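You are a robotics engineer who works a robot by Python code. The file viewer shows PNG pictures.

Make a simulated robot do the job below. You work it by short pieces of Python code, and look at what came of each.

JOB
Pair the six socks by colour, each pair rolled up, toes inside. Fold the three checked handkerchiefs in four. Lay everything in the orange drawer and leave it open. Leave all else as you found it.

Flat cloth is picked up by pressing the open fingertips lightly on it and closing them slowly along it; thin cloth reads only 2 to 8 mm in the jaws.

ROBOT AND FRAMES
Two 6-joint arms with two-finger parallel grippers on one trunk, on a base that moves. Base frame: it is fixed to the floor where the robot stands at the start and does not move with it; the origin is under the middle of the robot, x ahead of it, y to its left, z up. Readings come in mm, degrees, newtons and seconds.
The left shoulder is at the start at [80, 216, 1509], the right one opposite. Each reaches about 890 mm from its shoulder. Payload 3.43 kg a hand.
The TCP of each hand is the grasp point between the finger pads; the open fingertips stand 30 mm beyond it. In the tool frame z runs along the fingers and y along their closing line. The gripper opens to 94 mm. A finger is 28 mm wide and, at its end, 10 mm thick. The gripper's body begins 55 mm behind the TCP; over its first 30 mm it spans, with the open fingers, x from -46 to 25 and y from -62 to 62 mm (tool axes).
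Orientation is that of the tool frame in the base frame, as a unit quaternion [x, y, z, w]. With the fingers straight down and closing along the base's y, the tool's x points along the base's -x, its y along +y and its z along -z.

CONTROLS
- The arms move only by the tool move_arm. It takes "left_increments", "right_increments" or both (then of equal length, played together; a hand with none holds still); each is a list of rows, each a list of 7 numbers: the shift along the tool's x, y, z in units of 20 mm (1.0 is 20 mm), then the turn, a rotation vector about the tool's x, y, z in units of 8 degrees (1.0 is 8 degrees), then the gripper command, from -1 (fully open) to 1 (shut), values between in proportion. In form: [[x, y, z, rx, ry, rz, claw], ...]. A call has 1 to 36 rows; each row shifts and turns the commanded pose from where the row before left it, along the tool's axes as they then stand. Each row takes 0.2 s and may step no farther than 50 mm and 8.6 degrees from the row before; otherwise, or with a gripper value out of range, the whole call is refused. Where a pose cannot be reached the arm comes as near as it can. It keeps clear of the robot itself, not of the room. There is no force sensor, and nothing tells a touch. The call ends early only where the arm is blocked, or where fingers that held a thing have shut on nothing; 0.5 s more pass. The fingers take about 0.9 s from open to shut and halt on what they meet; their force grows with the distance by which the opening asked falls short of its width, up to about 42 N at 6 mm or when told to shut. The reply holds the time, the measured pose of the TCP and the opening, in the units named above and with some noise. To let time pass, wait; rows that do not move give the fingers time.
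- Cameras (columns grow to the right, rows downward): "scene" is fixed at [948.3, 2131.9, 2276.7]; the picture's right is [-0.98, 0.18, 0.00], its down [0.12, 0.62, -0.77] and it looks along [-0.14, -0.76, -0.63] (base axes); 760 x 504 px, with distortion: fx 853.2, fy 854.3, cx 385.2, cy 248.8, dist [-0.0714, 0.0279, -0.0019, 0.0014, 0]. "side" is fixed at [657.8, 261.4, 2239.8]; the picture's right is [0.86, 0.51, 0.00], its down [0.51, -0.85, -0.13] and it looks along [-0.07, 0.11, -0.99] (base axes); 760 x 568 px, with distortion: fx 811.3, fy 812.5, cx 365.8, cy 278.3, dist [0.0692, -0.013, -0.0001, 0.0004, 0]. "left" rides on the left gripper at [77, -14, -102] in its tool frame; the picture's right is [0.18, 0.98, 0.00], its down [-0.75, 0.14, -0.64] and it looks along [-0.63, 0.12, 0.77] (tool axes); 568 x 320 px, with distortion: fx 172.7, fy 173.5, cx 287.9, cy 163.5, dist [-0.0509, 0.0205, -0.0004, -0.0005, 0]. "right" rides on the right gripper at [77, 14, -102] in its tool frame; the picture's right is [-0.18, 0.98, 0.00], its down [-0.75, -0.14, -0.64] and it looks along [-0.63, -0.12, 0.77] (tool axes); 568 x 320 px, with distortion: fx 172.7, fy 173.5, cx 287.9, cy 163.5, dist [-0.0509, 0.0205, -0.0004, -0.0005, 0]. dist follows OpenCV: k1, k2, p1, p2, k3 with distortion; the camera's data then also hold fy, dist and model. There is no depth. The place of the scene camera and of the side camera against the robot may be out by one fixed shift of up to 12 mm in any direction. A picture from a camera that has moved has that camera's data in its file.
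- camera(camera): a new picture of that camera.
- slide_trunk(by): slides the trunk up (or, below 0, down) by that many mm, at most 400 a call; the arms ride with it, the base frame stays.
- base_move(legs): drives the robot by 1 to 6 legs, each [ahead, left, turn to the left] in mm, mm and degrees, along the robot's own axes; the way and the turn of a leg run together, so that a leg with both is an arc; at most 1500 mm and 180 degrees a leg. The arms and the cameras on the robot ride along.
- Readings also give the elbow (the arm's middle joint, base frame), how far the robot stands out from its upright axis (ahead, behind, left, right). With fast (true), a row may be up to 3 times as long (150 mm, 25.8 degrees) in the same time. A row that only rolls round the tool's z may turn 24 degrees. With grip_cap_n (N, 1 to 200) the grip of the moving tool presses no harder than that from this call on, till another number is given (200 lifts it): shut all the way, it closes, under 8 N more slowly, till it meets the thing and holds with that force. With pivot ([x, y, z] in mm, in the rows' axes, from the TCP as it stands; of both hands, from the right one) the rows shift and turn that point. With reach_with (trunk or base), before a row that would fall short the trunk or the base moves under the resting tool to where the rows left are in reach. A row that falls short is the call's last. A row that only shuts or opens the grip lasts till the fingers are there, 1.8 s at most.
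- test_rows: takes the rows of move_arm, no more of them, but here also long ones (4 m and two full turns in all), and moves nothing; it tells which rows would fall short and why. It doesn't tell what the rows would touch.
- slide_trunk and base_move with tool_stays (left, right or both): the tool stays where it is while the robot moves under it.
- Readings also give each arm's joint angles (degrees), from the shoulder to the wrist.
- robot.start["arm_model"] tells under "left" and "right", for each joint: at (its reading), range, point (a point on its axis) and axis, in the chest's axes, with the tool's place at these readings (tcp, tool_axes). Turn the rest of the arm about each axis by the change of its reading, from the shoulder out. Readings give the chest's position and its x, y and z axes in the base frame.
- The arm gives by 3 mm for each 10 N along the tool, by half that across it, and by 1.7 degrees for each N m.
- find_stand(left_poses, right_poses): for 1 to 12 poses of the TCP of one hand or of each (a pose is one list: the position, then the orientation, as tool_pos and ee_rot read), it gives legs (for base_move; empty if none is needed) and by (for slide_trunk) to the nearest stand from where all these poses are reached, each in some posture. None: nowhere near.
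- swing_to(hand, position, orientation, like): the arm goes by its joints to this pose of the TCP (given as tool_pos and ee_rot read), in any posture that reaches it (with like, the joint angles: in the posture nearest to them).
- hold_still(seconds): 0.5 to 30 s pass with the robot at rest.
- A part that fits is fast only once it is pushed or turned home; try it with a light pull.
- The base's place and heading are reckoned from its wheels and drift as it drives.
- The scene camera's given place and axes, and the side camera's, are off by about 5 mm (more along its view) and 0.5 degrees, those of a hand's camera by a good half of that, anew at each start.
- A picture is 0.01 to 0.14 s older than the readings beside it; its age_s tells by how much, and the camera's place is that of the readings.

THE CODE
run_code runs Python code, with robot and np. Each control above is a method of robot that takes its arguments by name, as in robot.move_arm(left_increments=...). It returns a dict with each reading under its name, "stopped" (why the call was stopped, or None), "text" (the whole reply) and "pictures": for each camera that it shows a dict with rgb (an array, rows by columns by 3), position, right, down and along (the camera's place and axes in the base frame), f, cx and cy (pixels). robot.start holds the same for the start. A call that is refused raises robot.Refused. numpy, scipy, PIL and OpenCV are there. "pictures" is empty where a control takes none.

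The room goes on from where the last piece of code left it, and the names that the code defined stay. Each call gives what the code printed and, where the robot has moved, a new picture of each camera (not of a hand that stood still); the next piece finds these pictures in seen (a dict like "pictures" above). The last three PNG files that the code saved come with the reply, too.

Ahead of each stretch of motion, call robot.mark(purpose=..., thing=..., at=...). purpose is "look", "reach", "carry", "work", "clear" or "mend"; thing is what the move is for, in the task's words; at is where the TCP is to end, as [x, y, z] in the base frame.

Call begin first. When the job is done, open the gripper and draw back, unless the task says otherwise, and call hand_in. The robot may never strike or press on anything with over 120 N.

Request:
begin()

```text
The code runs in /workdir/runs/start0.
clock: 0.0
left_tool_pos: [409.5, 442.7, 1047.5]
left_ee_rot: [0.0, 1.0, 0.0, 0.001]
left_opening: 94.0
left_joint angles: [34.6, 9.2, 0.0, 104.9, 0.1, -114.0, -34.6]
left_elbow: [158.0, 269.0, 1157.0]
right_tool_pos: [510.8, 0.9, 1002.2]
right_ee_rot: [0.0, 1.0, 0.0, 0.0]
right_opening: 94.0
right_joint angles: [-26.7, 20.7, 0.0, 80.3, 0.0, -101.0, 26.7]
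right_elbow: [226.0, -142.0, 1183.0]
trunk travel left (down, up): [-840.0, 0.0]
robot x, y, heading: [-0.7, 1.9, -0.1]
stands out: [560.0, 330.0, 500.0, 310.0]
chest position: [0.3, 0.1, 1508.4]
chest axes: [[1.0, 0.0, -0.0002], [0.0, 1.0, -0.0001], [0.0002, 0.0001, 1.0]]
at 0 s; pictures: scene, right, left, side
```

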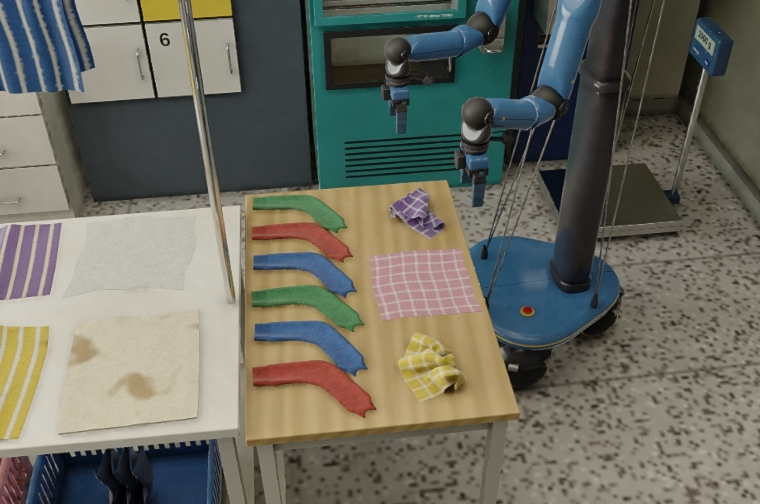

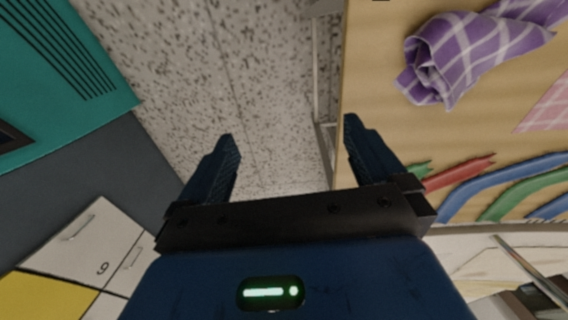

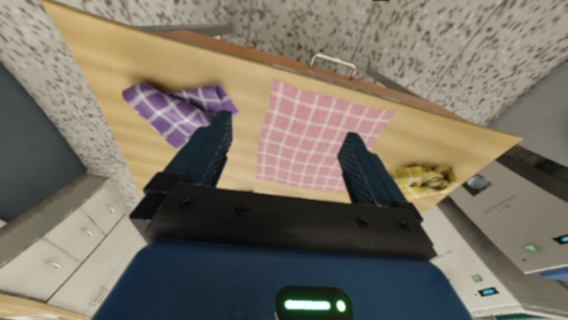

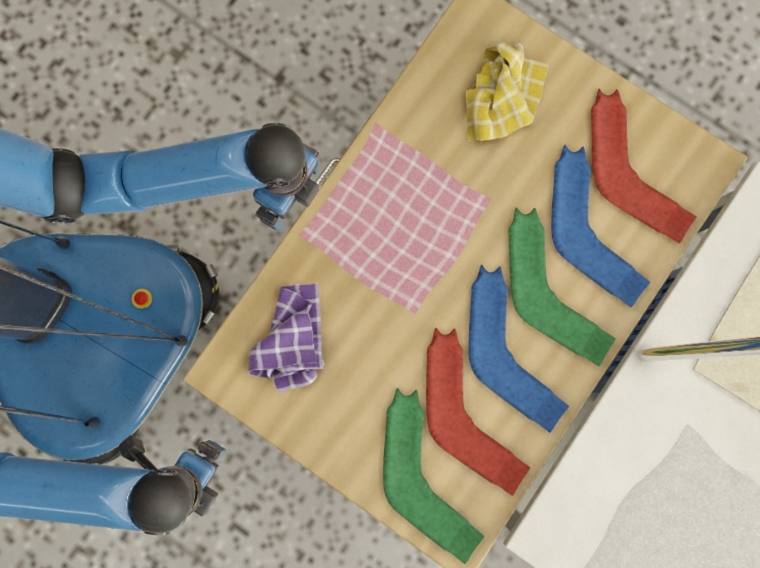

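```python
import numpy as np, cv2, json
from PIL import Image
print(robot.start.keys())
for k,v in robot.start.items():
    if k not in('pictures','text'): print(k, v)
for n,p in robot.start['pictures'].items():
    print(n, {k:(v if k!='rgb' else v.shape) for k,v in p.items()})
def save(name,img,s=1):
    im=Image.fromarray(np.asarray(img).astype(np.uint8))
    if s!=1: im=im.resize((int(im.width*s),int(im.height*s)),Image.LANCZOS)
    im.save(name)
P=robot.start['pictures']
save('a.png',P['side']['rgb'],2);save('b.png',P['scene']['rgb'],2);save('c.png',P['left']['rgb'],2.5)
```

```text
dict_keys(['stopped', 'text', 'clock', 'left_tool_pos', 'left_ee_rot', 'left_opening', 'left_joint angles', 'left_elbow', 'right_tool_pos', 'right_ee_rot', 'right_opening', 'right_joint angles', 'right_elbow', 'trunk travel left (down, up)', 'robot x, y, heading', 'stands out', 'chest position', 'chest axes', 'pictures', 'arm_model'])
stopped None
clock 0.0
left_tool_pos [409.5, 442.7, 1047.5]
left_ee_rot [0.0, 1.0, 0.0, 0.001]
left_opening 94.0
left_joint angles [34.6, 9.2, 0.0, 104.9, 0.1, -114.0, -34.6]
left_elbow [158.0, 269.0, 1157.0]
right_tool_pos [510.8, 0.9, 1002.2]
right_ee_rot [0.0, 1.0, 0.0, 0.0]
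right_opening 94.0
right_joint angles [-26.7, 20.7, 0.0, 80.3, 0.0, -101.0, 26.7]
right_elbow [226.0, -142.0, 1183.0]
trunk travel left (down, up) [-840.0, 0.0]
robot x, y, heading [-0.7, 1.9, -0.1]
stands out [560.0, 330.0, 500.0, 310.0]
chest position [0.3, 0.1, 1508.4]
chest axes [[1.0, 0.0, -0.0002], [0.0, 1.0, -0.0001], [0.0002, 0.0001, 1.0]]
arm_model {'left': {'at': [34.61, 9.23, 0.0, 104.89, 0.07, -114.04, -34.58], 'range': [[-107.0, 107.0], [-66.0, 124.0], [0.0, 0.0], [2.0, 147.0], [-164.0, 164.0], [-115.0, 115.0], [-172.0, 172.0]], 'point': [[79.7, 215.5, 102.1], [79.7, 215.5, 0.2], [94.1, 225.4, -107.1], [157.7, 269.3, -351.5], [246.5, 330.6, -343.8], [408.6, 442.5, -255.5], [408.8, 442.5, -325.5]], 'axis': [[-0.0002, -0.0001, 1.0], [0.568, -0.823, 0.0], [0.0, 0.0, 0.0], [0.568, -0.823, 0.0], [-0.7511, -0.5184, -0.4089], [0.5676, -0.8233, 0.0011], [-0.0021, -0.0001, 1.0]], 'slides': [False, False, False, False, False, False, False], 'tcp': [409.1, 442.5, -460.5], 'tool_axes': [[-1.0, -0.0001, -0.0021], [-0.0001, 1.0, 0.0001], [0.0021, 0.0001, -1.0]]}, 'right': {'at': [-26.68, 20.74, 0.0, 80.34, 0.03, -101.03, 26.72], 'range': [[-107.0, 107.0], [-66.0, 124.0], [0.0, 0.0], [2.0, 147.0], [-164.0, 164.0], [-115.0, 115.0], [-172.0, 172.0]], 'point': [[79.7, -215.8, 102.1], [79.7, -215.8, 0.2], [114.1, -198.5, -101.5], [225.4, -142.6, -325.6], [320.9, -94.6, -342.3], [510.2, 0.5, -300.8], [510.3, 0.6, -370.8]], 'axis': [[0.0002, 0.0001, -1.0], [0.4489, -0.8936, 0.0], [0.0, 0.0, 0.0], [0.4489, -0.8936, 0.0], [0.8768, 0.4405, 0.1926], [0.449, -0.8935, -0.0005], [0.0009, 0.001, -1.0]], 'slides': [False, False, False, False, False, False, False], 'tcp': [510.4, 0.7, -505.8], 'tool_axes': [[-1.0, 0.0006, -0.0009], [0.0006, 1.0, 0.001], [0.0009, 0.001, -1.0]]}}
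scene {'position': array([ 948.3, 2131.9, 2276.7]), 'right': array([-0.9833,  0.1819,  0.    ]), 'down': array([ 0.1152,  0.6229, -0.7737]), 'along': array([-0.1408, -0.7608, -0.6335]), 'f': 853.2, 'cx': 385.2, 'cy': 248.8, 'fy': 854.3, 'dist': array([-0.0714,  0.0279, -0.0019,  0.0014,  0.    ]), 'model': 'radial', 'age_s': 0.067, 'rgb': (504, 760, 3)}
right {'position': array([ 433.9,   16.2, 1103.4]), 'right': array([0.1849, 0.9828, 0.0013]), 'down': array([ 0.7537, -0.1427,  0.6416]), 'along': array([ 0.6307, -0.1176, -0.7671]), 'f': 172.7, 'cx': 287.9, 'cy': 163.5, 'fy': 173.5, 'dist': array([-0.0509,  0.0205, -0.0004, -0.0005,  0.    ]), 'model': 'radial', 'age_s': 0.025, 'rgb': (320, 568, 3)}
left {'position': array([ 332.1,  427.8, 1149. ]), 'right': array([-1.843e-01,  9.829e-01,  4.000e-04]), 'down': array([0.7529, 0.1409, 0.6428]), 'along': array([ 0.6318,  0.1188, -0.766 ]), 'f': 172.7, 'cx': 287.9, 'cy': 163.5, 'fy': 173.5, 'dist': array([-0.0509,  0.0205, -0.0004, -0.0005,  0.    ]), 'model': 'radial', 'age_s': 0.045, 'rgb': (320, 568, 3)}
side {'position': array([ 657.8,  261.4, 2239.8]), 'right': array([0.8591, 0.5119, 0.    ]), 'down': array([ 0.5077, -0.852 , -0.1278]), 'along': array([-0.0654,  0.1098, -0.9918]), 'f': 811.3, 'cx': 365.8, 'cy': 278.3, 'fy': 812.5, 'dist': array([ 0.0692, -0.013 , -0.0001,  0.0004,  0.    ]), 'model': 'radial', 'age_s': 0.123, 'rgb': (568, 760, 3)}
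at 0 s; pictures: a.png, b.png, c.png
```

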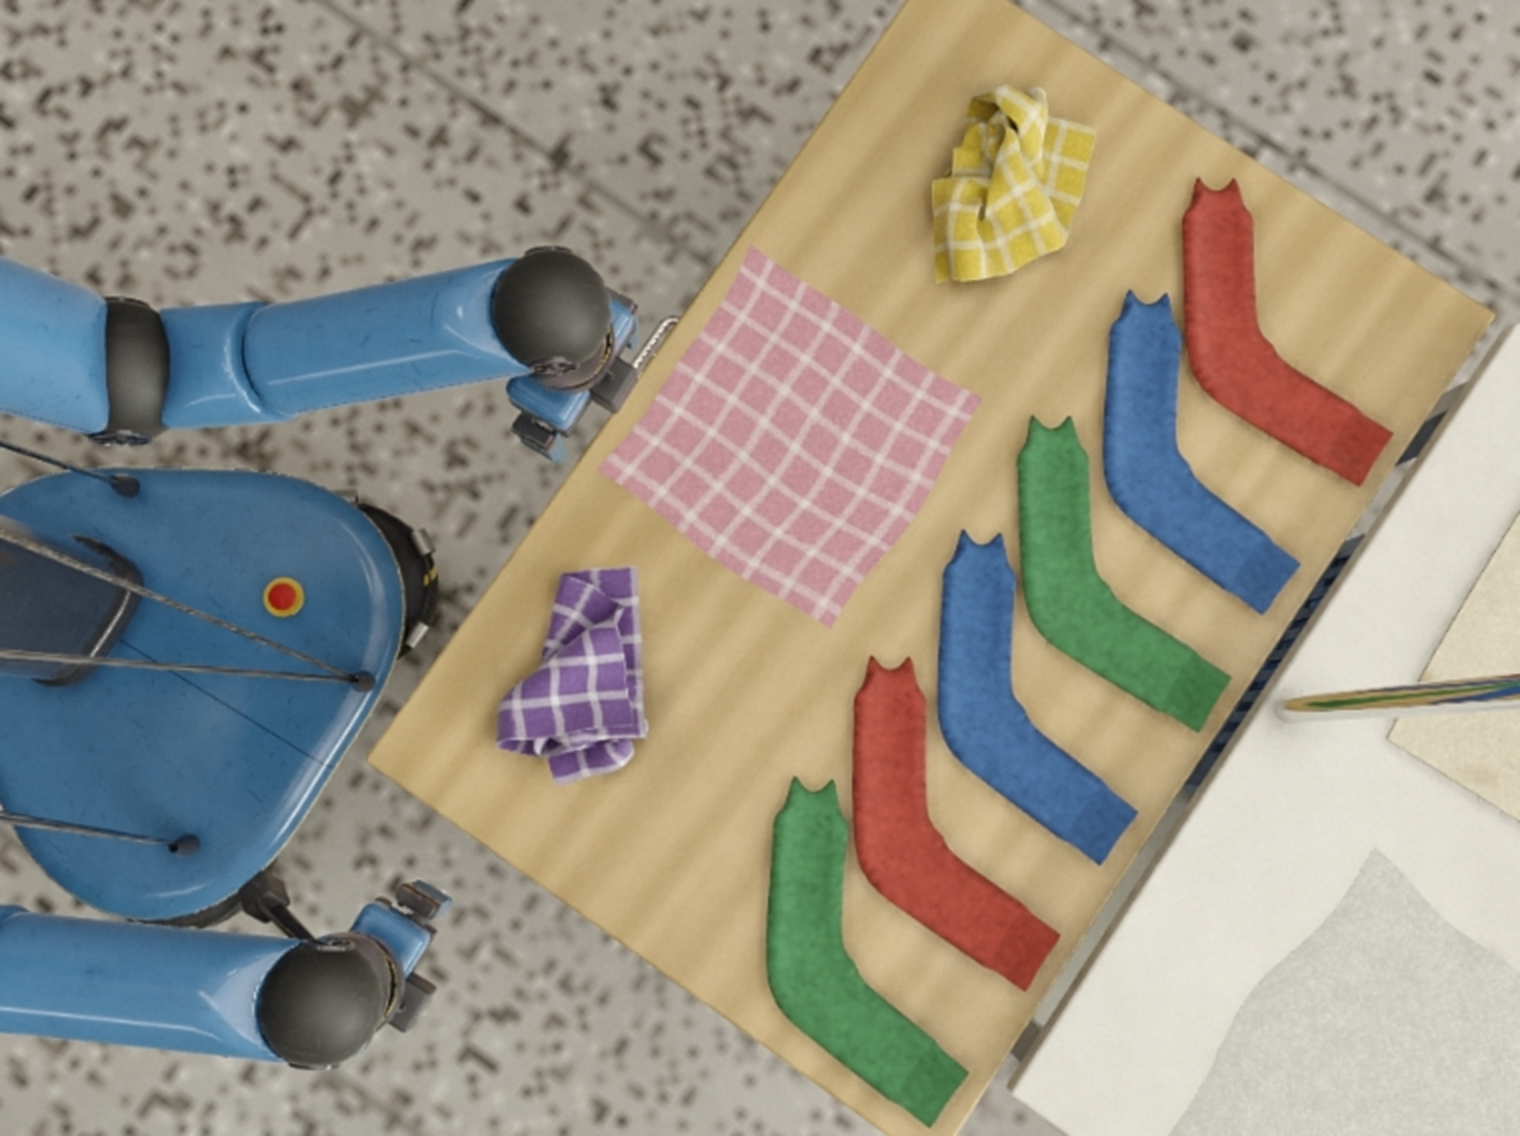

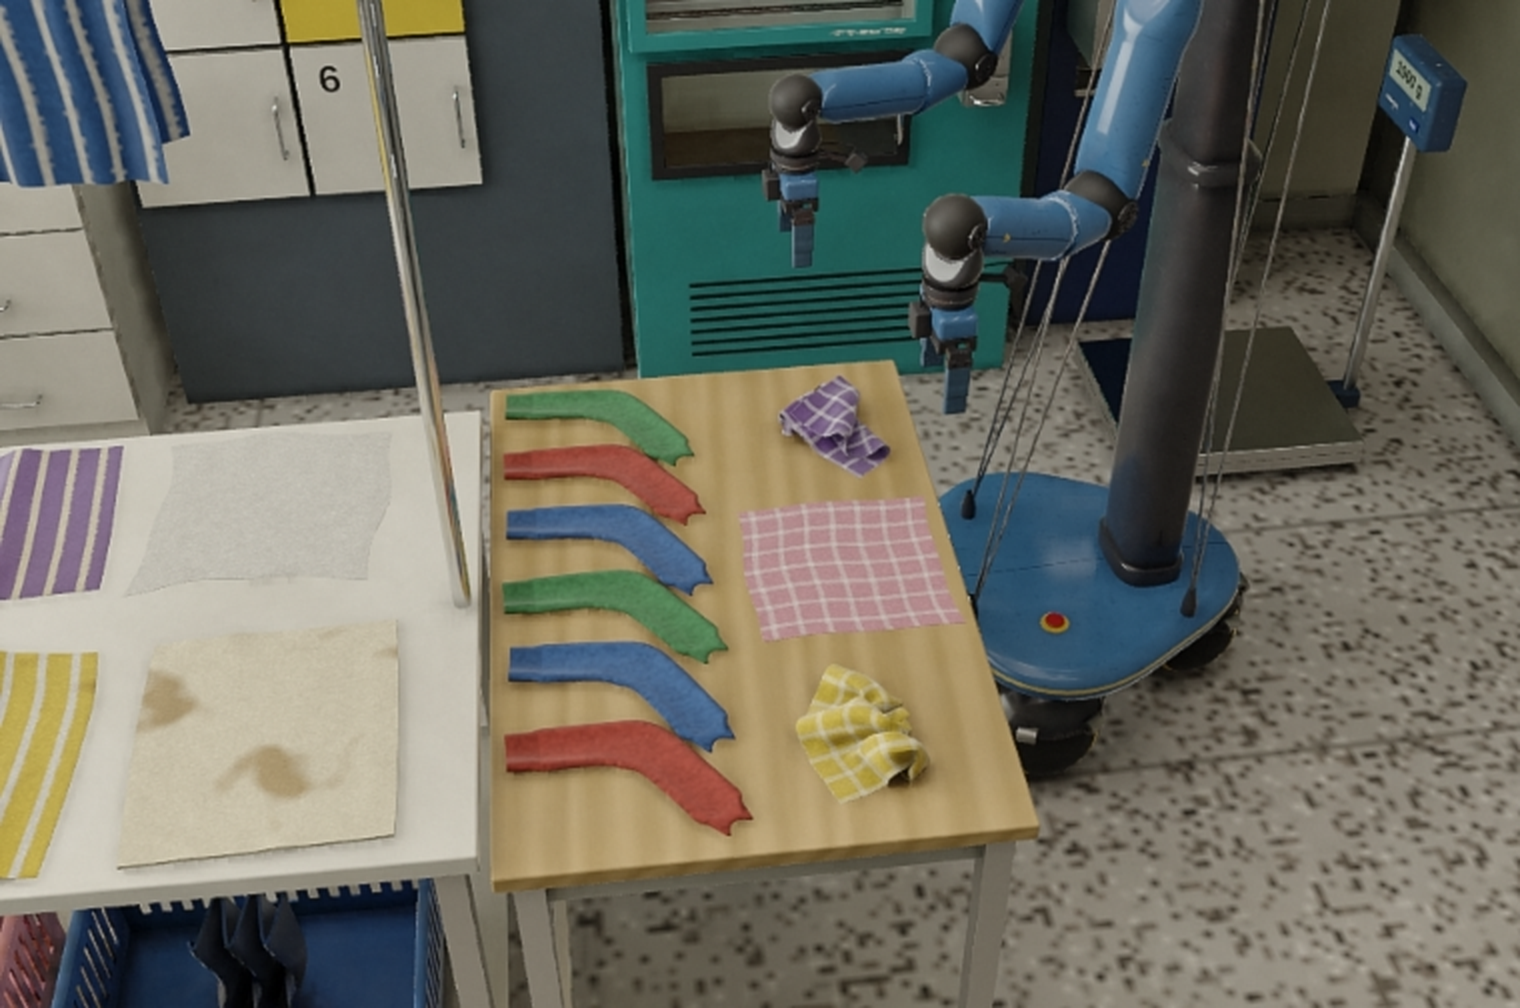

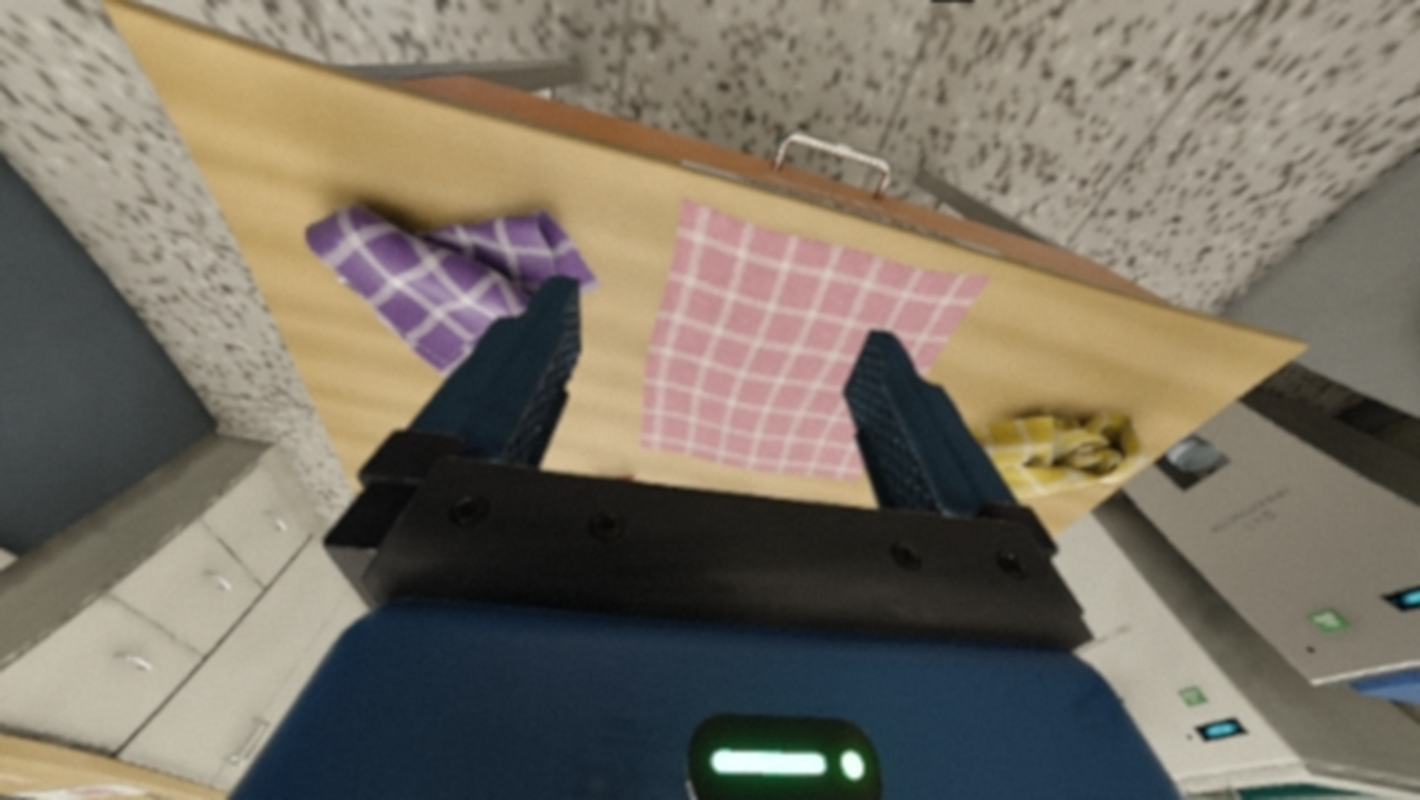

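```python
from scipy.spatial.transform import Rotation as Rot
from scipy.optimize import least_squares
np.set_printoptions(precision=1,suppress=True,linewidth=160)
def Kd(p): return np.array([[p['f'],0,p['cx']],[0,p['fy'],p['cy']],[0,0,1.]]), np.array(p['dist'],float)
def camR(p):
    R=np.array([p['right'],p['down'],p['along']],float)
    u,s,vt=np.linalg.svd(R); return u@vt
def ray(p,uv):
    K,d=Kd(p)
    n=cv2.undistortPointsIter(np.array(uv,float).reshape(-1,1,2),K,d,None,None,(cv2.TERM_CRITERIA_COUNT|cv2.TERM_CRITERIA_EPS,50,1e-9)).reshape(-1,2)
    v=np.c_[n,np.ones(len(n))]@camR(p)
    v/=np.linalg.norm(v,axis=1,keepdims=True)
    return v[0] if np.ndim(uv)==1 else v
def proj(p,X):
    X=np.array(X,float); one=X.ndim==1
    c=(X.reshape(-1,3)-p['position'])@camR(p).T
    K,d=Kd(p)
    x=c[:,0]/c[:,2];y=c[:,1]/c[:,2];r2=x*x+y*y
    k=1+d[0]*r2+d[1]*r2*r2
    xd=x*k+2*d[2]*x*y+d[3]*(r2+2*x*x); yd=y*k+d[2]*(r2+2*y*y)+2*d[3]*x*y
    uv=np.c_[K[0,0]*xd+K[0,2],K[1,1]*yd+K[1,2]]
    uv[c[:,2]<=0]=-1e5
    return uv[0] if one else uv
def onz(p,uv,z):
    v=ray(p,uv); o=np.array(p['position'],float)
    t=(z-o[2])/v[...,2]
    return o+v*np.asarray(t)[...,None]
def tri(obs):
    A=np.zeros((3,3));b=np.zeros(3)
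    for p,uv in obs:
        v=ray(p,uv);M=np.eye(3)-np.outer(v,v);A+=M;b+=M@p['position']
    X=np.linalg.solve(A,b)
    return X,[np.round(np.linalg.norm((np.eye(3)-np.outer(ray(p,uv),ray(p,uv)))@(X-p['position'])),1) for p,uv in obs]
S=P['side'];C=P['scene'];L=P['left'];Rr=P['right']
h=lambda a,s=2:(np.array(a,float)+.5)/s-.5
pts={
'tab near right':[(S,h((368,760))),(C,h((894,361))),(L,h((104,0),2.5))],
'tab far left':[(S,h((1494,316))),(C,h((495,881)))],
'pink nl':[(S,h((752,245))),(C,h((963,624))),(L,h((988,277),2.5))],
'pink nr':[(S,h((598,467))),(C,h((923,497))),(L,h((684,200),2.5))],
'pink fr':[(S,h((833,629))),(C,h((739,513))),(L,h((640,446),2.5))],
'pink fl':[(S,h((982,398))),(C,h((763,641)))],
'red cuff':[(S,h((1392,434))),(C,h((507,771)))],
'green cuff':[(S,h((933,1128))),(C,h((507,396)))],
'tab nl':[(C,h((1039,828))),(L,h((1307,346),2.5))],
}
for k,o in pts.items():
    print(k,*tri(o), '| SC', tri(o[:2]))
```

```text
tab near right [383.1 103.5 825.3] [np.float64(3.4), np.float64(3.7), np.float64(6.4)] | SC (array([386.2, 106.2, 825.6]), [np.float64(1.0), np.float64(1.0)])
tab far left [1033.1  952.7  811.1] [np.float64(2.6), np.float64(2.6)] | SC (array([1033.1,  952.7,  811.1]), [np.float64(2.6), np.float64(2.6)])
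pink nl [432.8 668.7 818.1] [np.float64(3.4), np.float64(3.5), np.float64(4.5)] | SC (array([435.8, 670.3, 823. ]), [np.float64(0.8), np.float64(0.8)])
pink nr [420.5 421.5 822.1] [np.float64(5.1), np.float64(3.1), np.float64(5.3)] | SC (array([423.4, 425.7, 827.1]), [np.float64(1.6), np.float64(1.6)])
pink fr [671.9 406.  819.5] [np.float64(3.4), np.float64(0.8), np.float64(3.1)] | SC (array([672.7, 409. , 823. ]), [np.float64(0.0), np.float64(0.0)])
pink fl [683.5 654.4 822.4] [np.float64(1.2), np.float64(1.2)] | SC (array([683.5, 654.4, 822.4]), [np.float64(1.2), np.float64(1.2)])
red cuff [1007.  809.  822.] [np.float64(0.0), np.float64(0.0)] | SC (array([1007.,  809.,  822.]), [np.float64(0.0), np.float64(0.0)])
green cuff [956.9  91.5 825.6] [np.float64(3.3), np.float64(3.3)] | SC (array([956.9,  91.5, 825.6]), [np.float64(3.3), np.float64(3.3)])
tab nl [436.1 993.  816. ] [np.float64(2.3), np.float64(2.3)] | SC (array([436.1, 993. , 816. ]), [np.float64(2.3), np.float64(2.3)])
at 0 s; pictures: none, as the robot has not moved
```

```python
from PIL import ImageDraw
ZT=820.
def ortho(p,x0,x1,y0,y1,z=None,s=1.5,grid=50,name=None,marks=(),interp=cv2.INTER_CUBIC):
    # picture: up = +x , left = +y
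    z=ZT if z is None else z
    W=int((y1-y0)*s);H=int((x1-x0)*s)
    ys=y1-(np.arange(W)+.5)/s; xs=x1-(np.arange(H)+.5)/s
    XX,YY=np.meshgrid(xs,ys,indexing='ij')
    uv=proj(p,np.c_[XX.ravel(),YY.ravel(),np.full(XX.size,z)]).reshape(H,W,2).astype(np.float32)
    img=cv2.remap(np.asarray(p['rgb']).astype(np.uint8),uv[...,0],uv[...,1],interp)
    if name:
        im=Image.fromarray(img);d=ImageDraw.Draw(im,'RGBA')
        if grid:
            for x in np.arange(np.ceil(x0/grid)*grid,x1,grid):
                r=(x1-x)*s;d.line([(0,r),(W,r)],fill=(0,0,0,55));d.text((2,r+1),str(int(x)),fill=(0,0,0,255))
            for y in np.arange(np.ceil(y0/grid)*grid,y1,grid):
                c=(y1-y)*s;d.line([(c,0),(c,H)],fill=(0,0,0,55));d.text((c+2,2),str(int(y)),fill=(0,0,0,255))
        for m in marks:
            c=(y1-m[1])*s;r=(x1-m[0])*s;d.ellipse([c-4,r-4,c+4,r+4],outline=(255,0,255,255),width=2)
        im.save(name)
    return img
ortho(S,330,1100,30,1030,name='a.png');ortho(C,330,1100,30,1030,name='b.png')
for nm,o in {'handleR':[(L,h((793,136),2.5))],'handleL':[(L,h((886,165),2.5)),(S,h((672,318)))]}.items():
    if len(o)>1: print(nm,tri(o))
for uv in [(793,136),(886,165),(776,168),(880,196),(465,76),(400,84),(1168,303),(1072,250),(683,163),(1000,256)]:
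    print(uv,[onz(L,h(uv,2.5),z) for z in (800,760,720,680)])
save('c.png',L['rgb'][10:140,130:530],4)
```

```text
handleL (array([383.5, 605.5, 678.4]), [np.float64(2.8), np.float64(2.8)])
(793, 136) [array([366.7, 486. , 800. ]), array([370.7, 492.7, 760. ]), array([374.6, 499.4, 720. ]), array([378.6, 506. , 680. ])]
(886, 165) [array([371.1, 557.6, 800. ]), array([375.6, 572.5, 760. ]), array([380. , 587.4, 720. ]), array([384.5, 602.3, 680. ])]
(776, 168) [array([388.5, 479.6, 800. ]), array([395. , 485.5, 760. ]), array([401.4, 491.5, 720. ]), array([407.9, 497.4, 680. ])]
(880, 196) [array([391.7, 561.9, 800. ]), array([398.5, 577.2, 760. ]), array([405.3, 592.6, 720. ]), array([412.2, 608. , 680. ])]
(465, 76) [array([372.6, 265.9, 800. ]), array([377.3, 247.4, 760. ]), array([381.9, 228.8, 720. ]), array([386.6, 210.3, 680. ])]
(400, 84) [array([384.7, 222.9, 800. ]), array([390.8, 199.4, 760. ]), array([396.8, 175.9, 720. ]), array([402.8, 152.4, 680. ])]
(1168, 303) [array([423.7, 855.1, 800. ]), array([434.1, 904.1, 760. ]), array([444.6, 953. , 720. ]), array([ 455.1, 1002. ,  680. ])]
(1072, 250) [array([398.6, 735.7, 800. ]), array([406.3, 770.9, 760. ]), array([413.9, 806.2, 720. ]), array([421.5, 841.5, 680. ])]
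(683, 163) [array([397.8, 412.8, 800. ]), array([405.3, 411.1, 760. ]), array([412.9, 409.3, 720. ]), array([420.4, 407.6, 680. ])]
(1000, 256) [array([415. , 679.2, 800. ]), array([424.5, 708. , 760. ]), array([434. , 736.8, 720. ]), array([443.5, 765.6, 680. ])]
at 0 s; pictures: a.png, b.png, c.png
```

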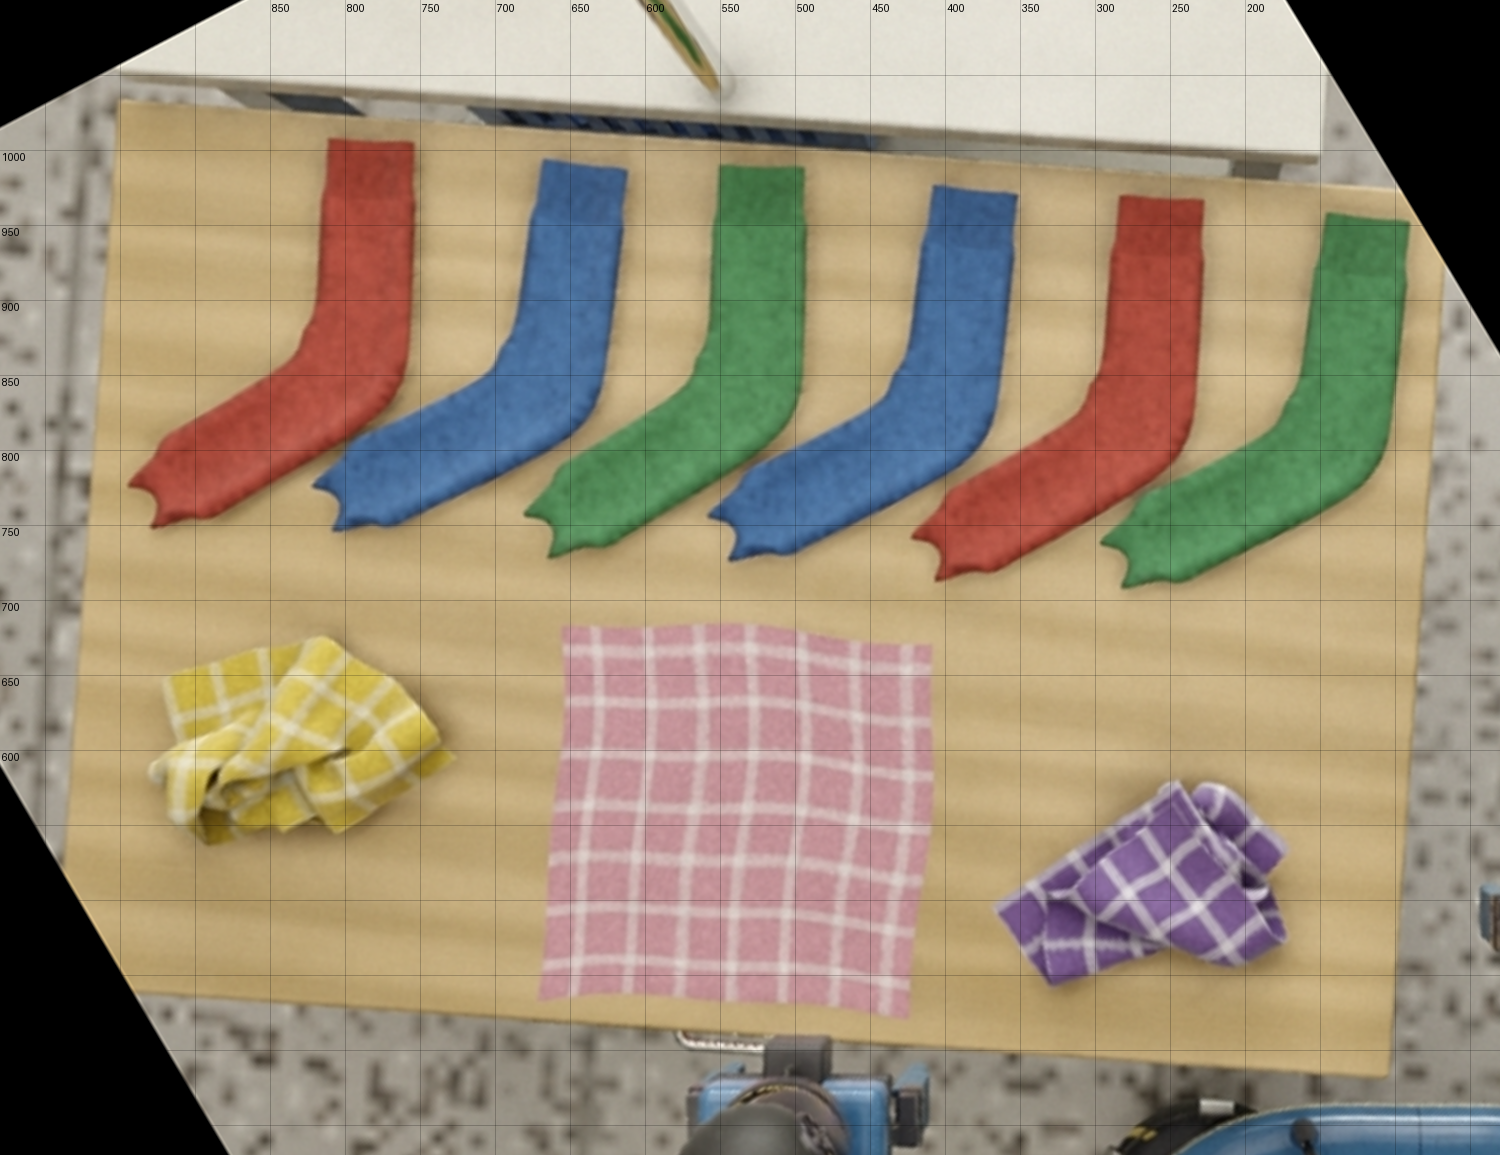

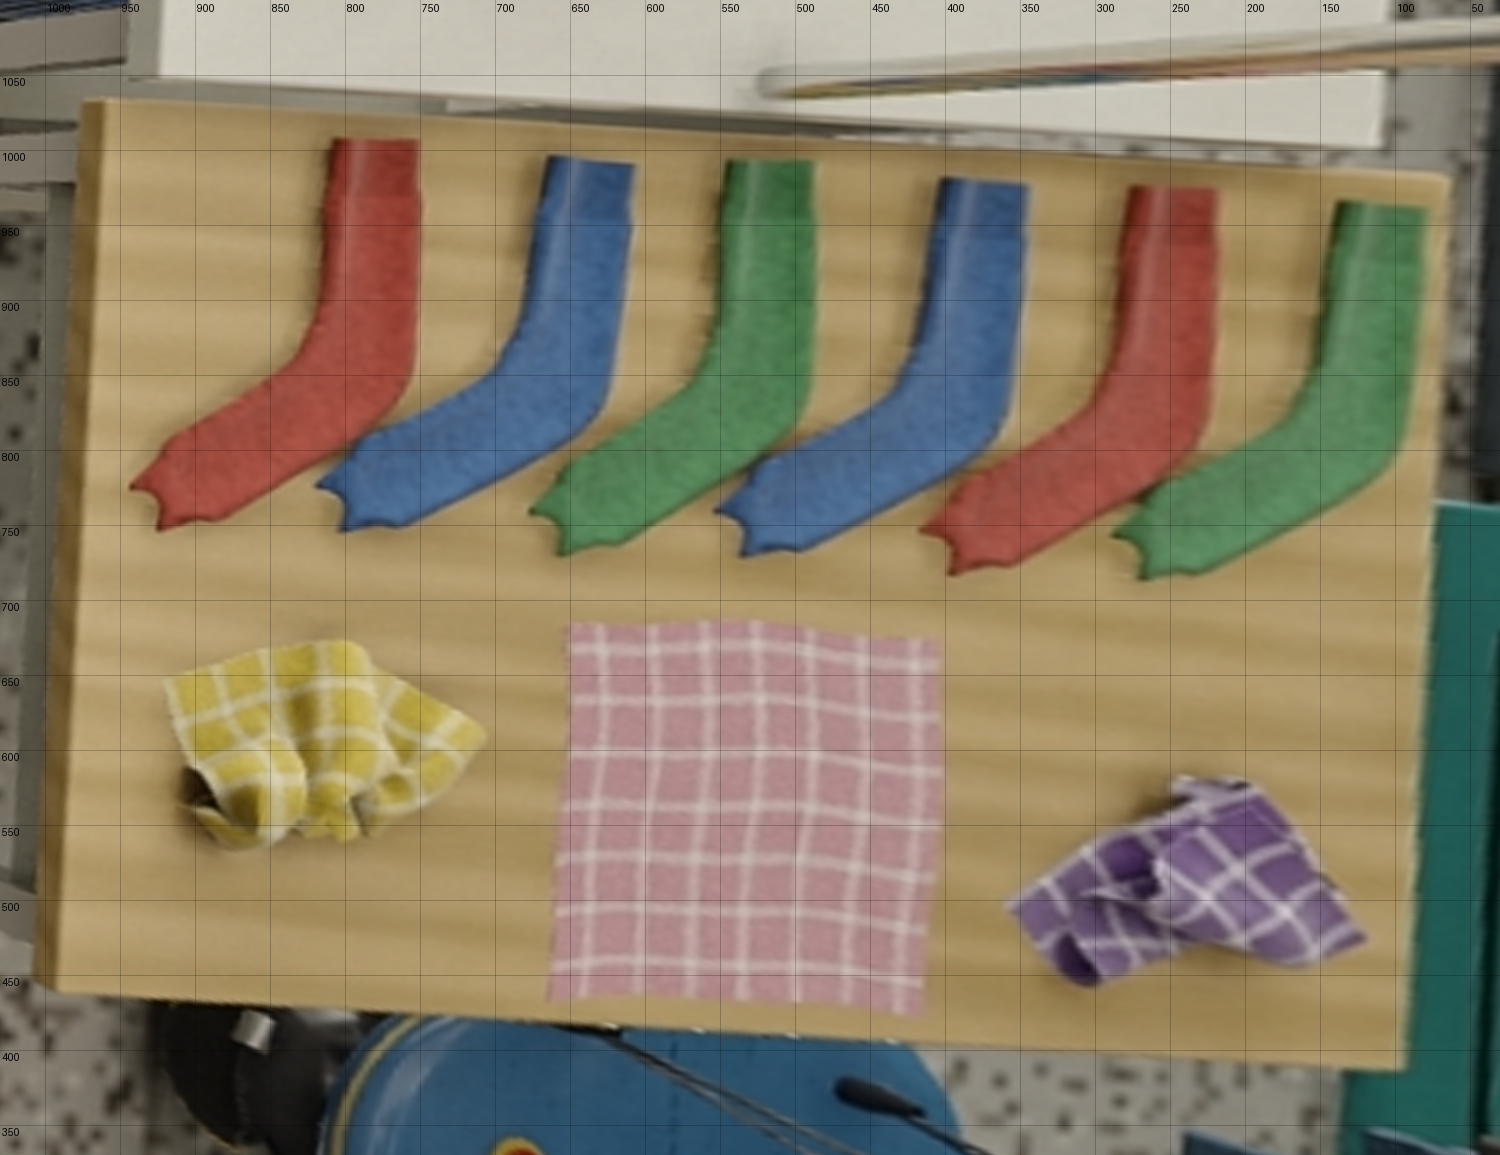

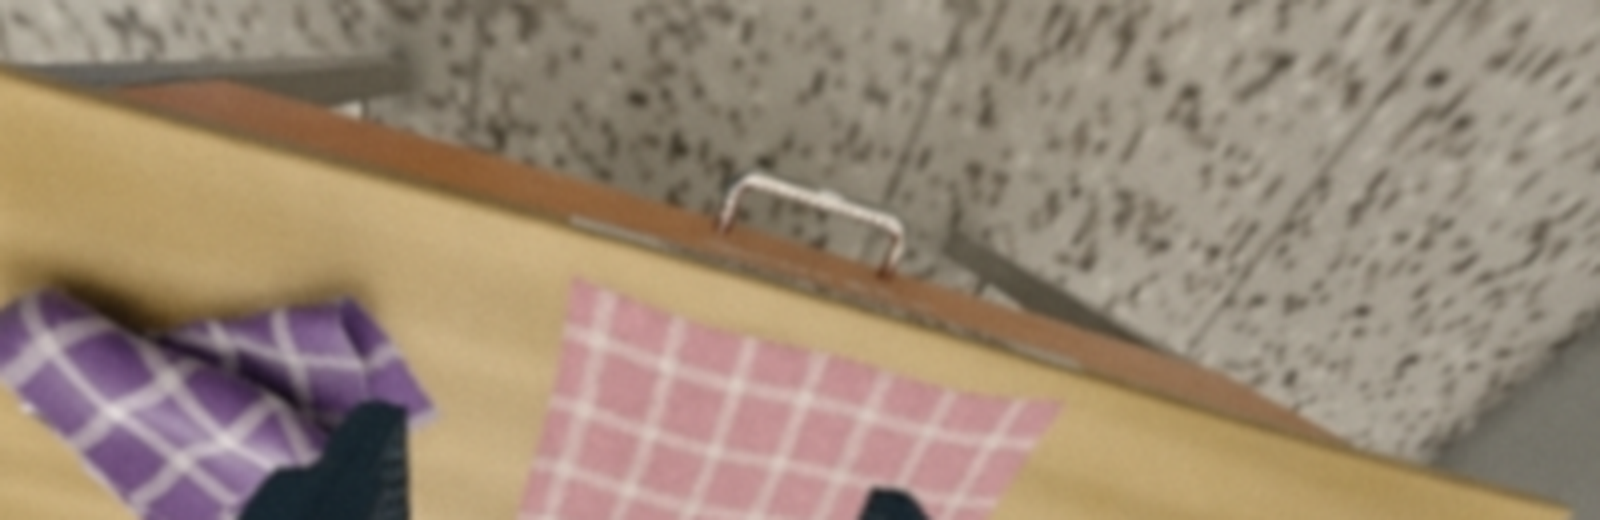

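```python
import time
def avg(cam,n=6):
    ps=[robot.camera(camera=cam)['pictures'][cam] for _ in range(n)]
    p=dict(ps[-1]);p['rgb']=np.mean([q['rgb'].astype(float) for q in ps],0).round().astype(np.uint8);return p
r=robot.camera(camera='side');print(r.keys(), r['text'])
for k,o in {'front anchor':[(S,h((362,681))),(C,h((968,505)))],'left anchor':[(S,h((125,486))),(C,h((1189,603)))],'left anchor b':[(S,h((125,486))),(C,h((972,610)))],'estop':[(S,h((283,597))),(C,h((1054,622)))],'front anchor b':[(S,h((362,681))),(C,h((972,610)))],'r anchor':[(S,h((183,845))),(C,h((968,505)))]}.items():
    print(k,tri(o))
for uv in [(440,585),(402,600),(362,681),(125,486),(183,845),(145,585),(250,880),(150,920),(100,468)]:
    print(uv,onz(S,h(uv),100),onz(S,h(uv),250))
C2=avg('scene');S2=avg('side')
save('a.png',C2['rgb'][170:430,230:530],5);save('b.png',C2['rgb'][0:400,420:700],3.5);save('c.png',S2['rgb'][30:260,440:720],5)
```

```text
dict_keys(['stopped', 'text', 'taken', 'pictures']) taken
front anchor (array([274.3, 143.3, 558.8]), [np.float64(10.7), np.float64(10.7)])
left anchor (array([-135.4,  177.1,  311.4]), [np.float64(0.5), np.float64(0.5)])
left anchor b (array([103.5, 193.6, 449.8]), [np.float64(168.9), np.float64(168.9)])
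estop (array([ 93.7, 159.2, 291.4]), [np.float64(3.0), np.float64(3.0)])
front anchor b (array([230.8, 123.9, 309.7]), [np.float64(1.0), np.float64(1.0)])
r anchor (array([ 160.9, -140.2,  315.1]), [np.float64(4.7), np.float64(4.7)])
(440, 585) [203.5 268.4 100. ] [235.3 267.9 250. ]
(402, 600) [171.1 225.9 100. ] [205.2 228.4 250. ]
(362, 681) [183.3 109.1 100. ] [216.6 119.8 250. ]
(125, 486) [-223.   167.9  100. ] [-161.3  174.4  250. ]
(183, 845) [ 100.1 -184.6  100. ] [ 139.2 -153.4  250. ]
(145, 585) [-128.    71.1  100. ] [-72.9  84.4 250. ]
(250, 880) [ 198.  -178.4  100. ] [ 230.2 -147.5  250. ]
(150, 920) [ 116.4 -284.   100. ] [ 154.4 -245.7  250. ]
(100, 468) [-264.3  171.4  100. ] [-199.6  177.7  250. ]
at 0 s; pictures: a.png, b.png, c.png
```

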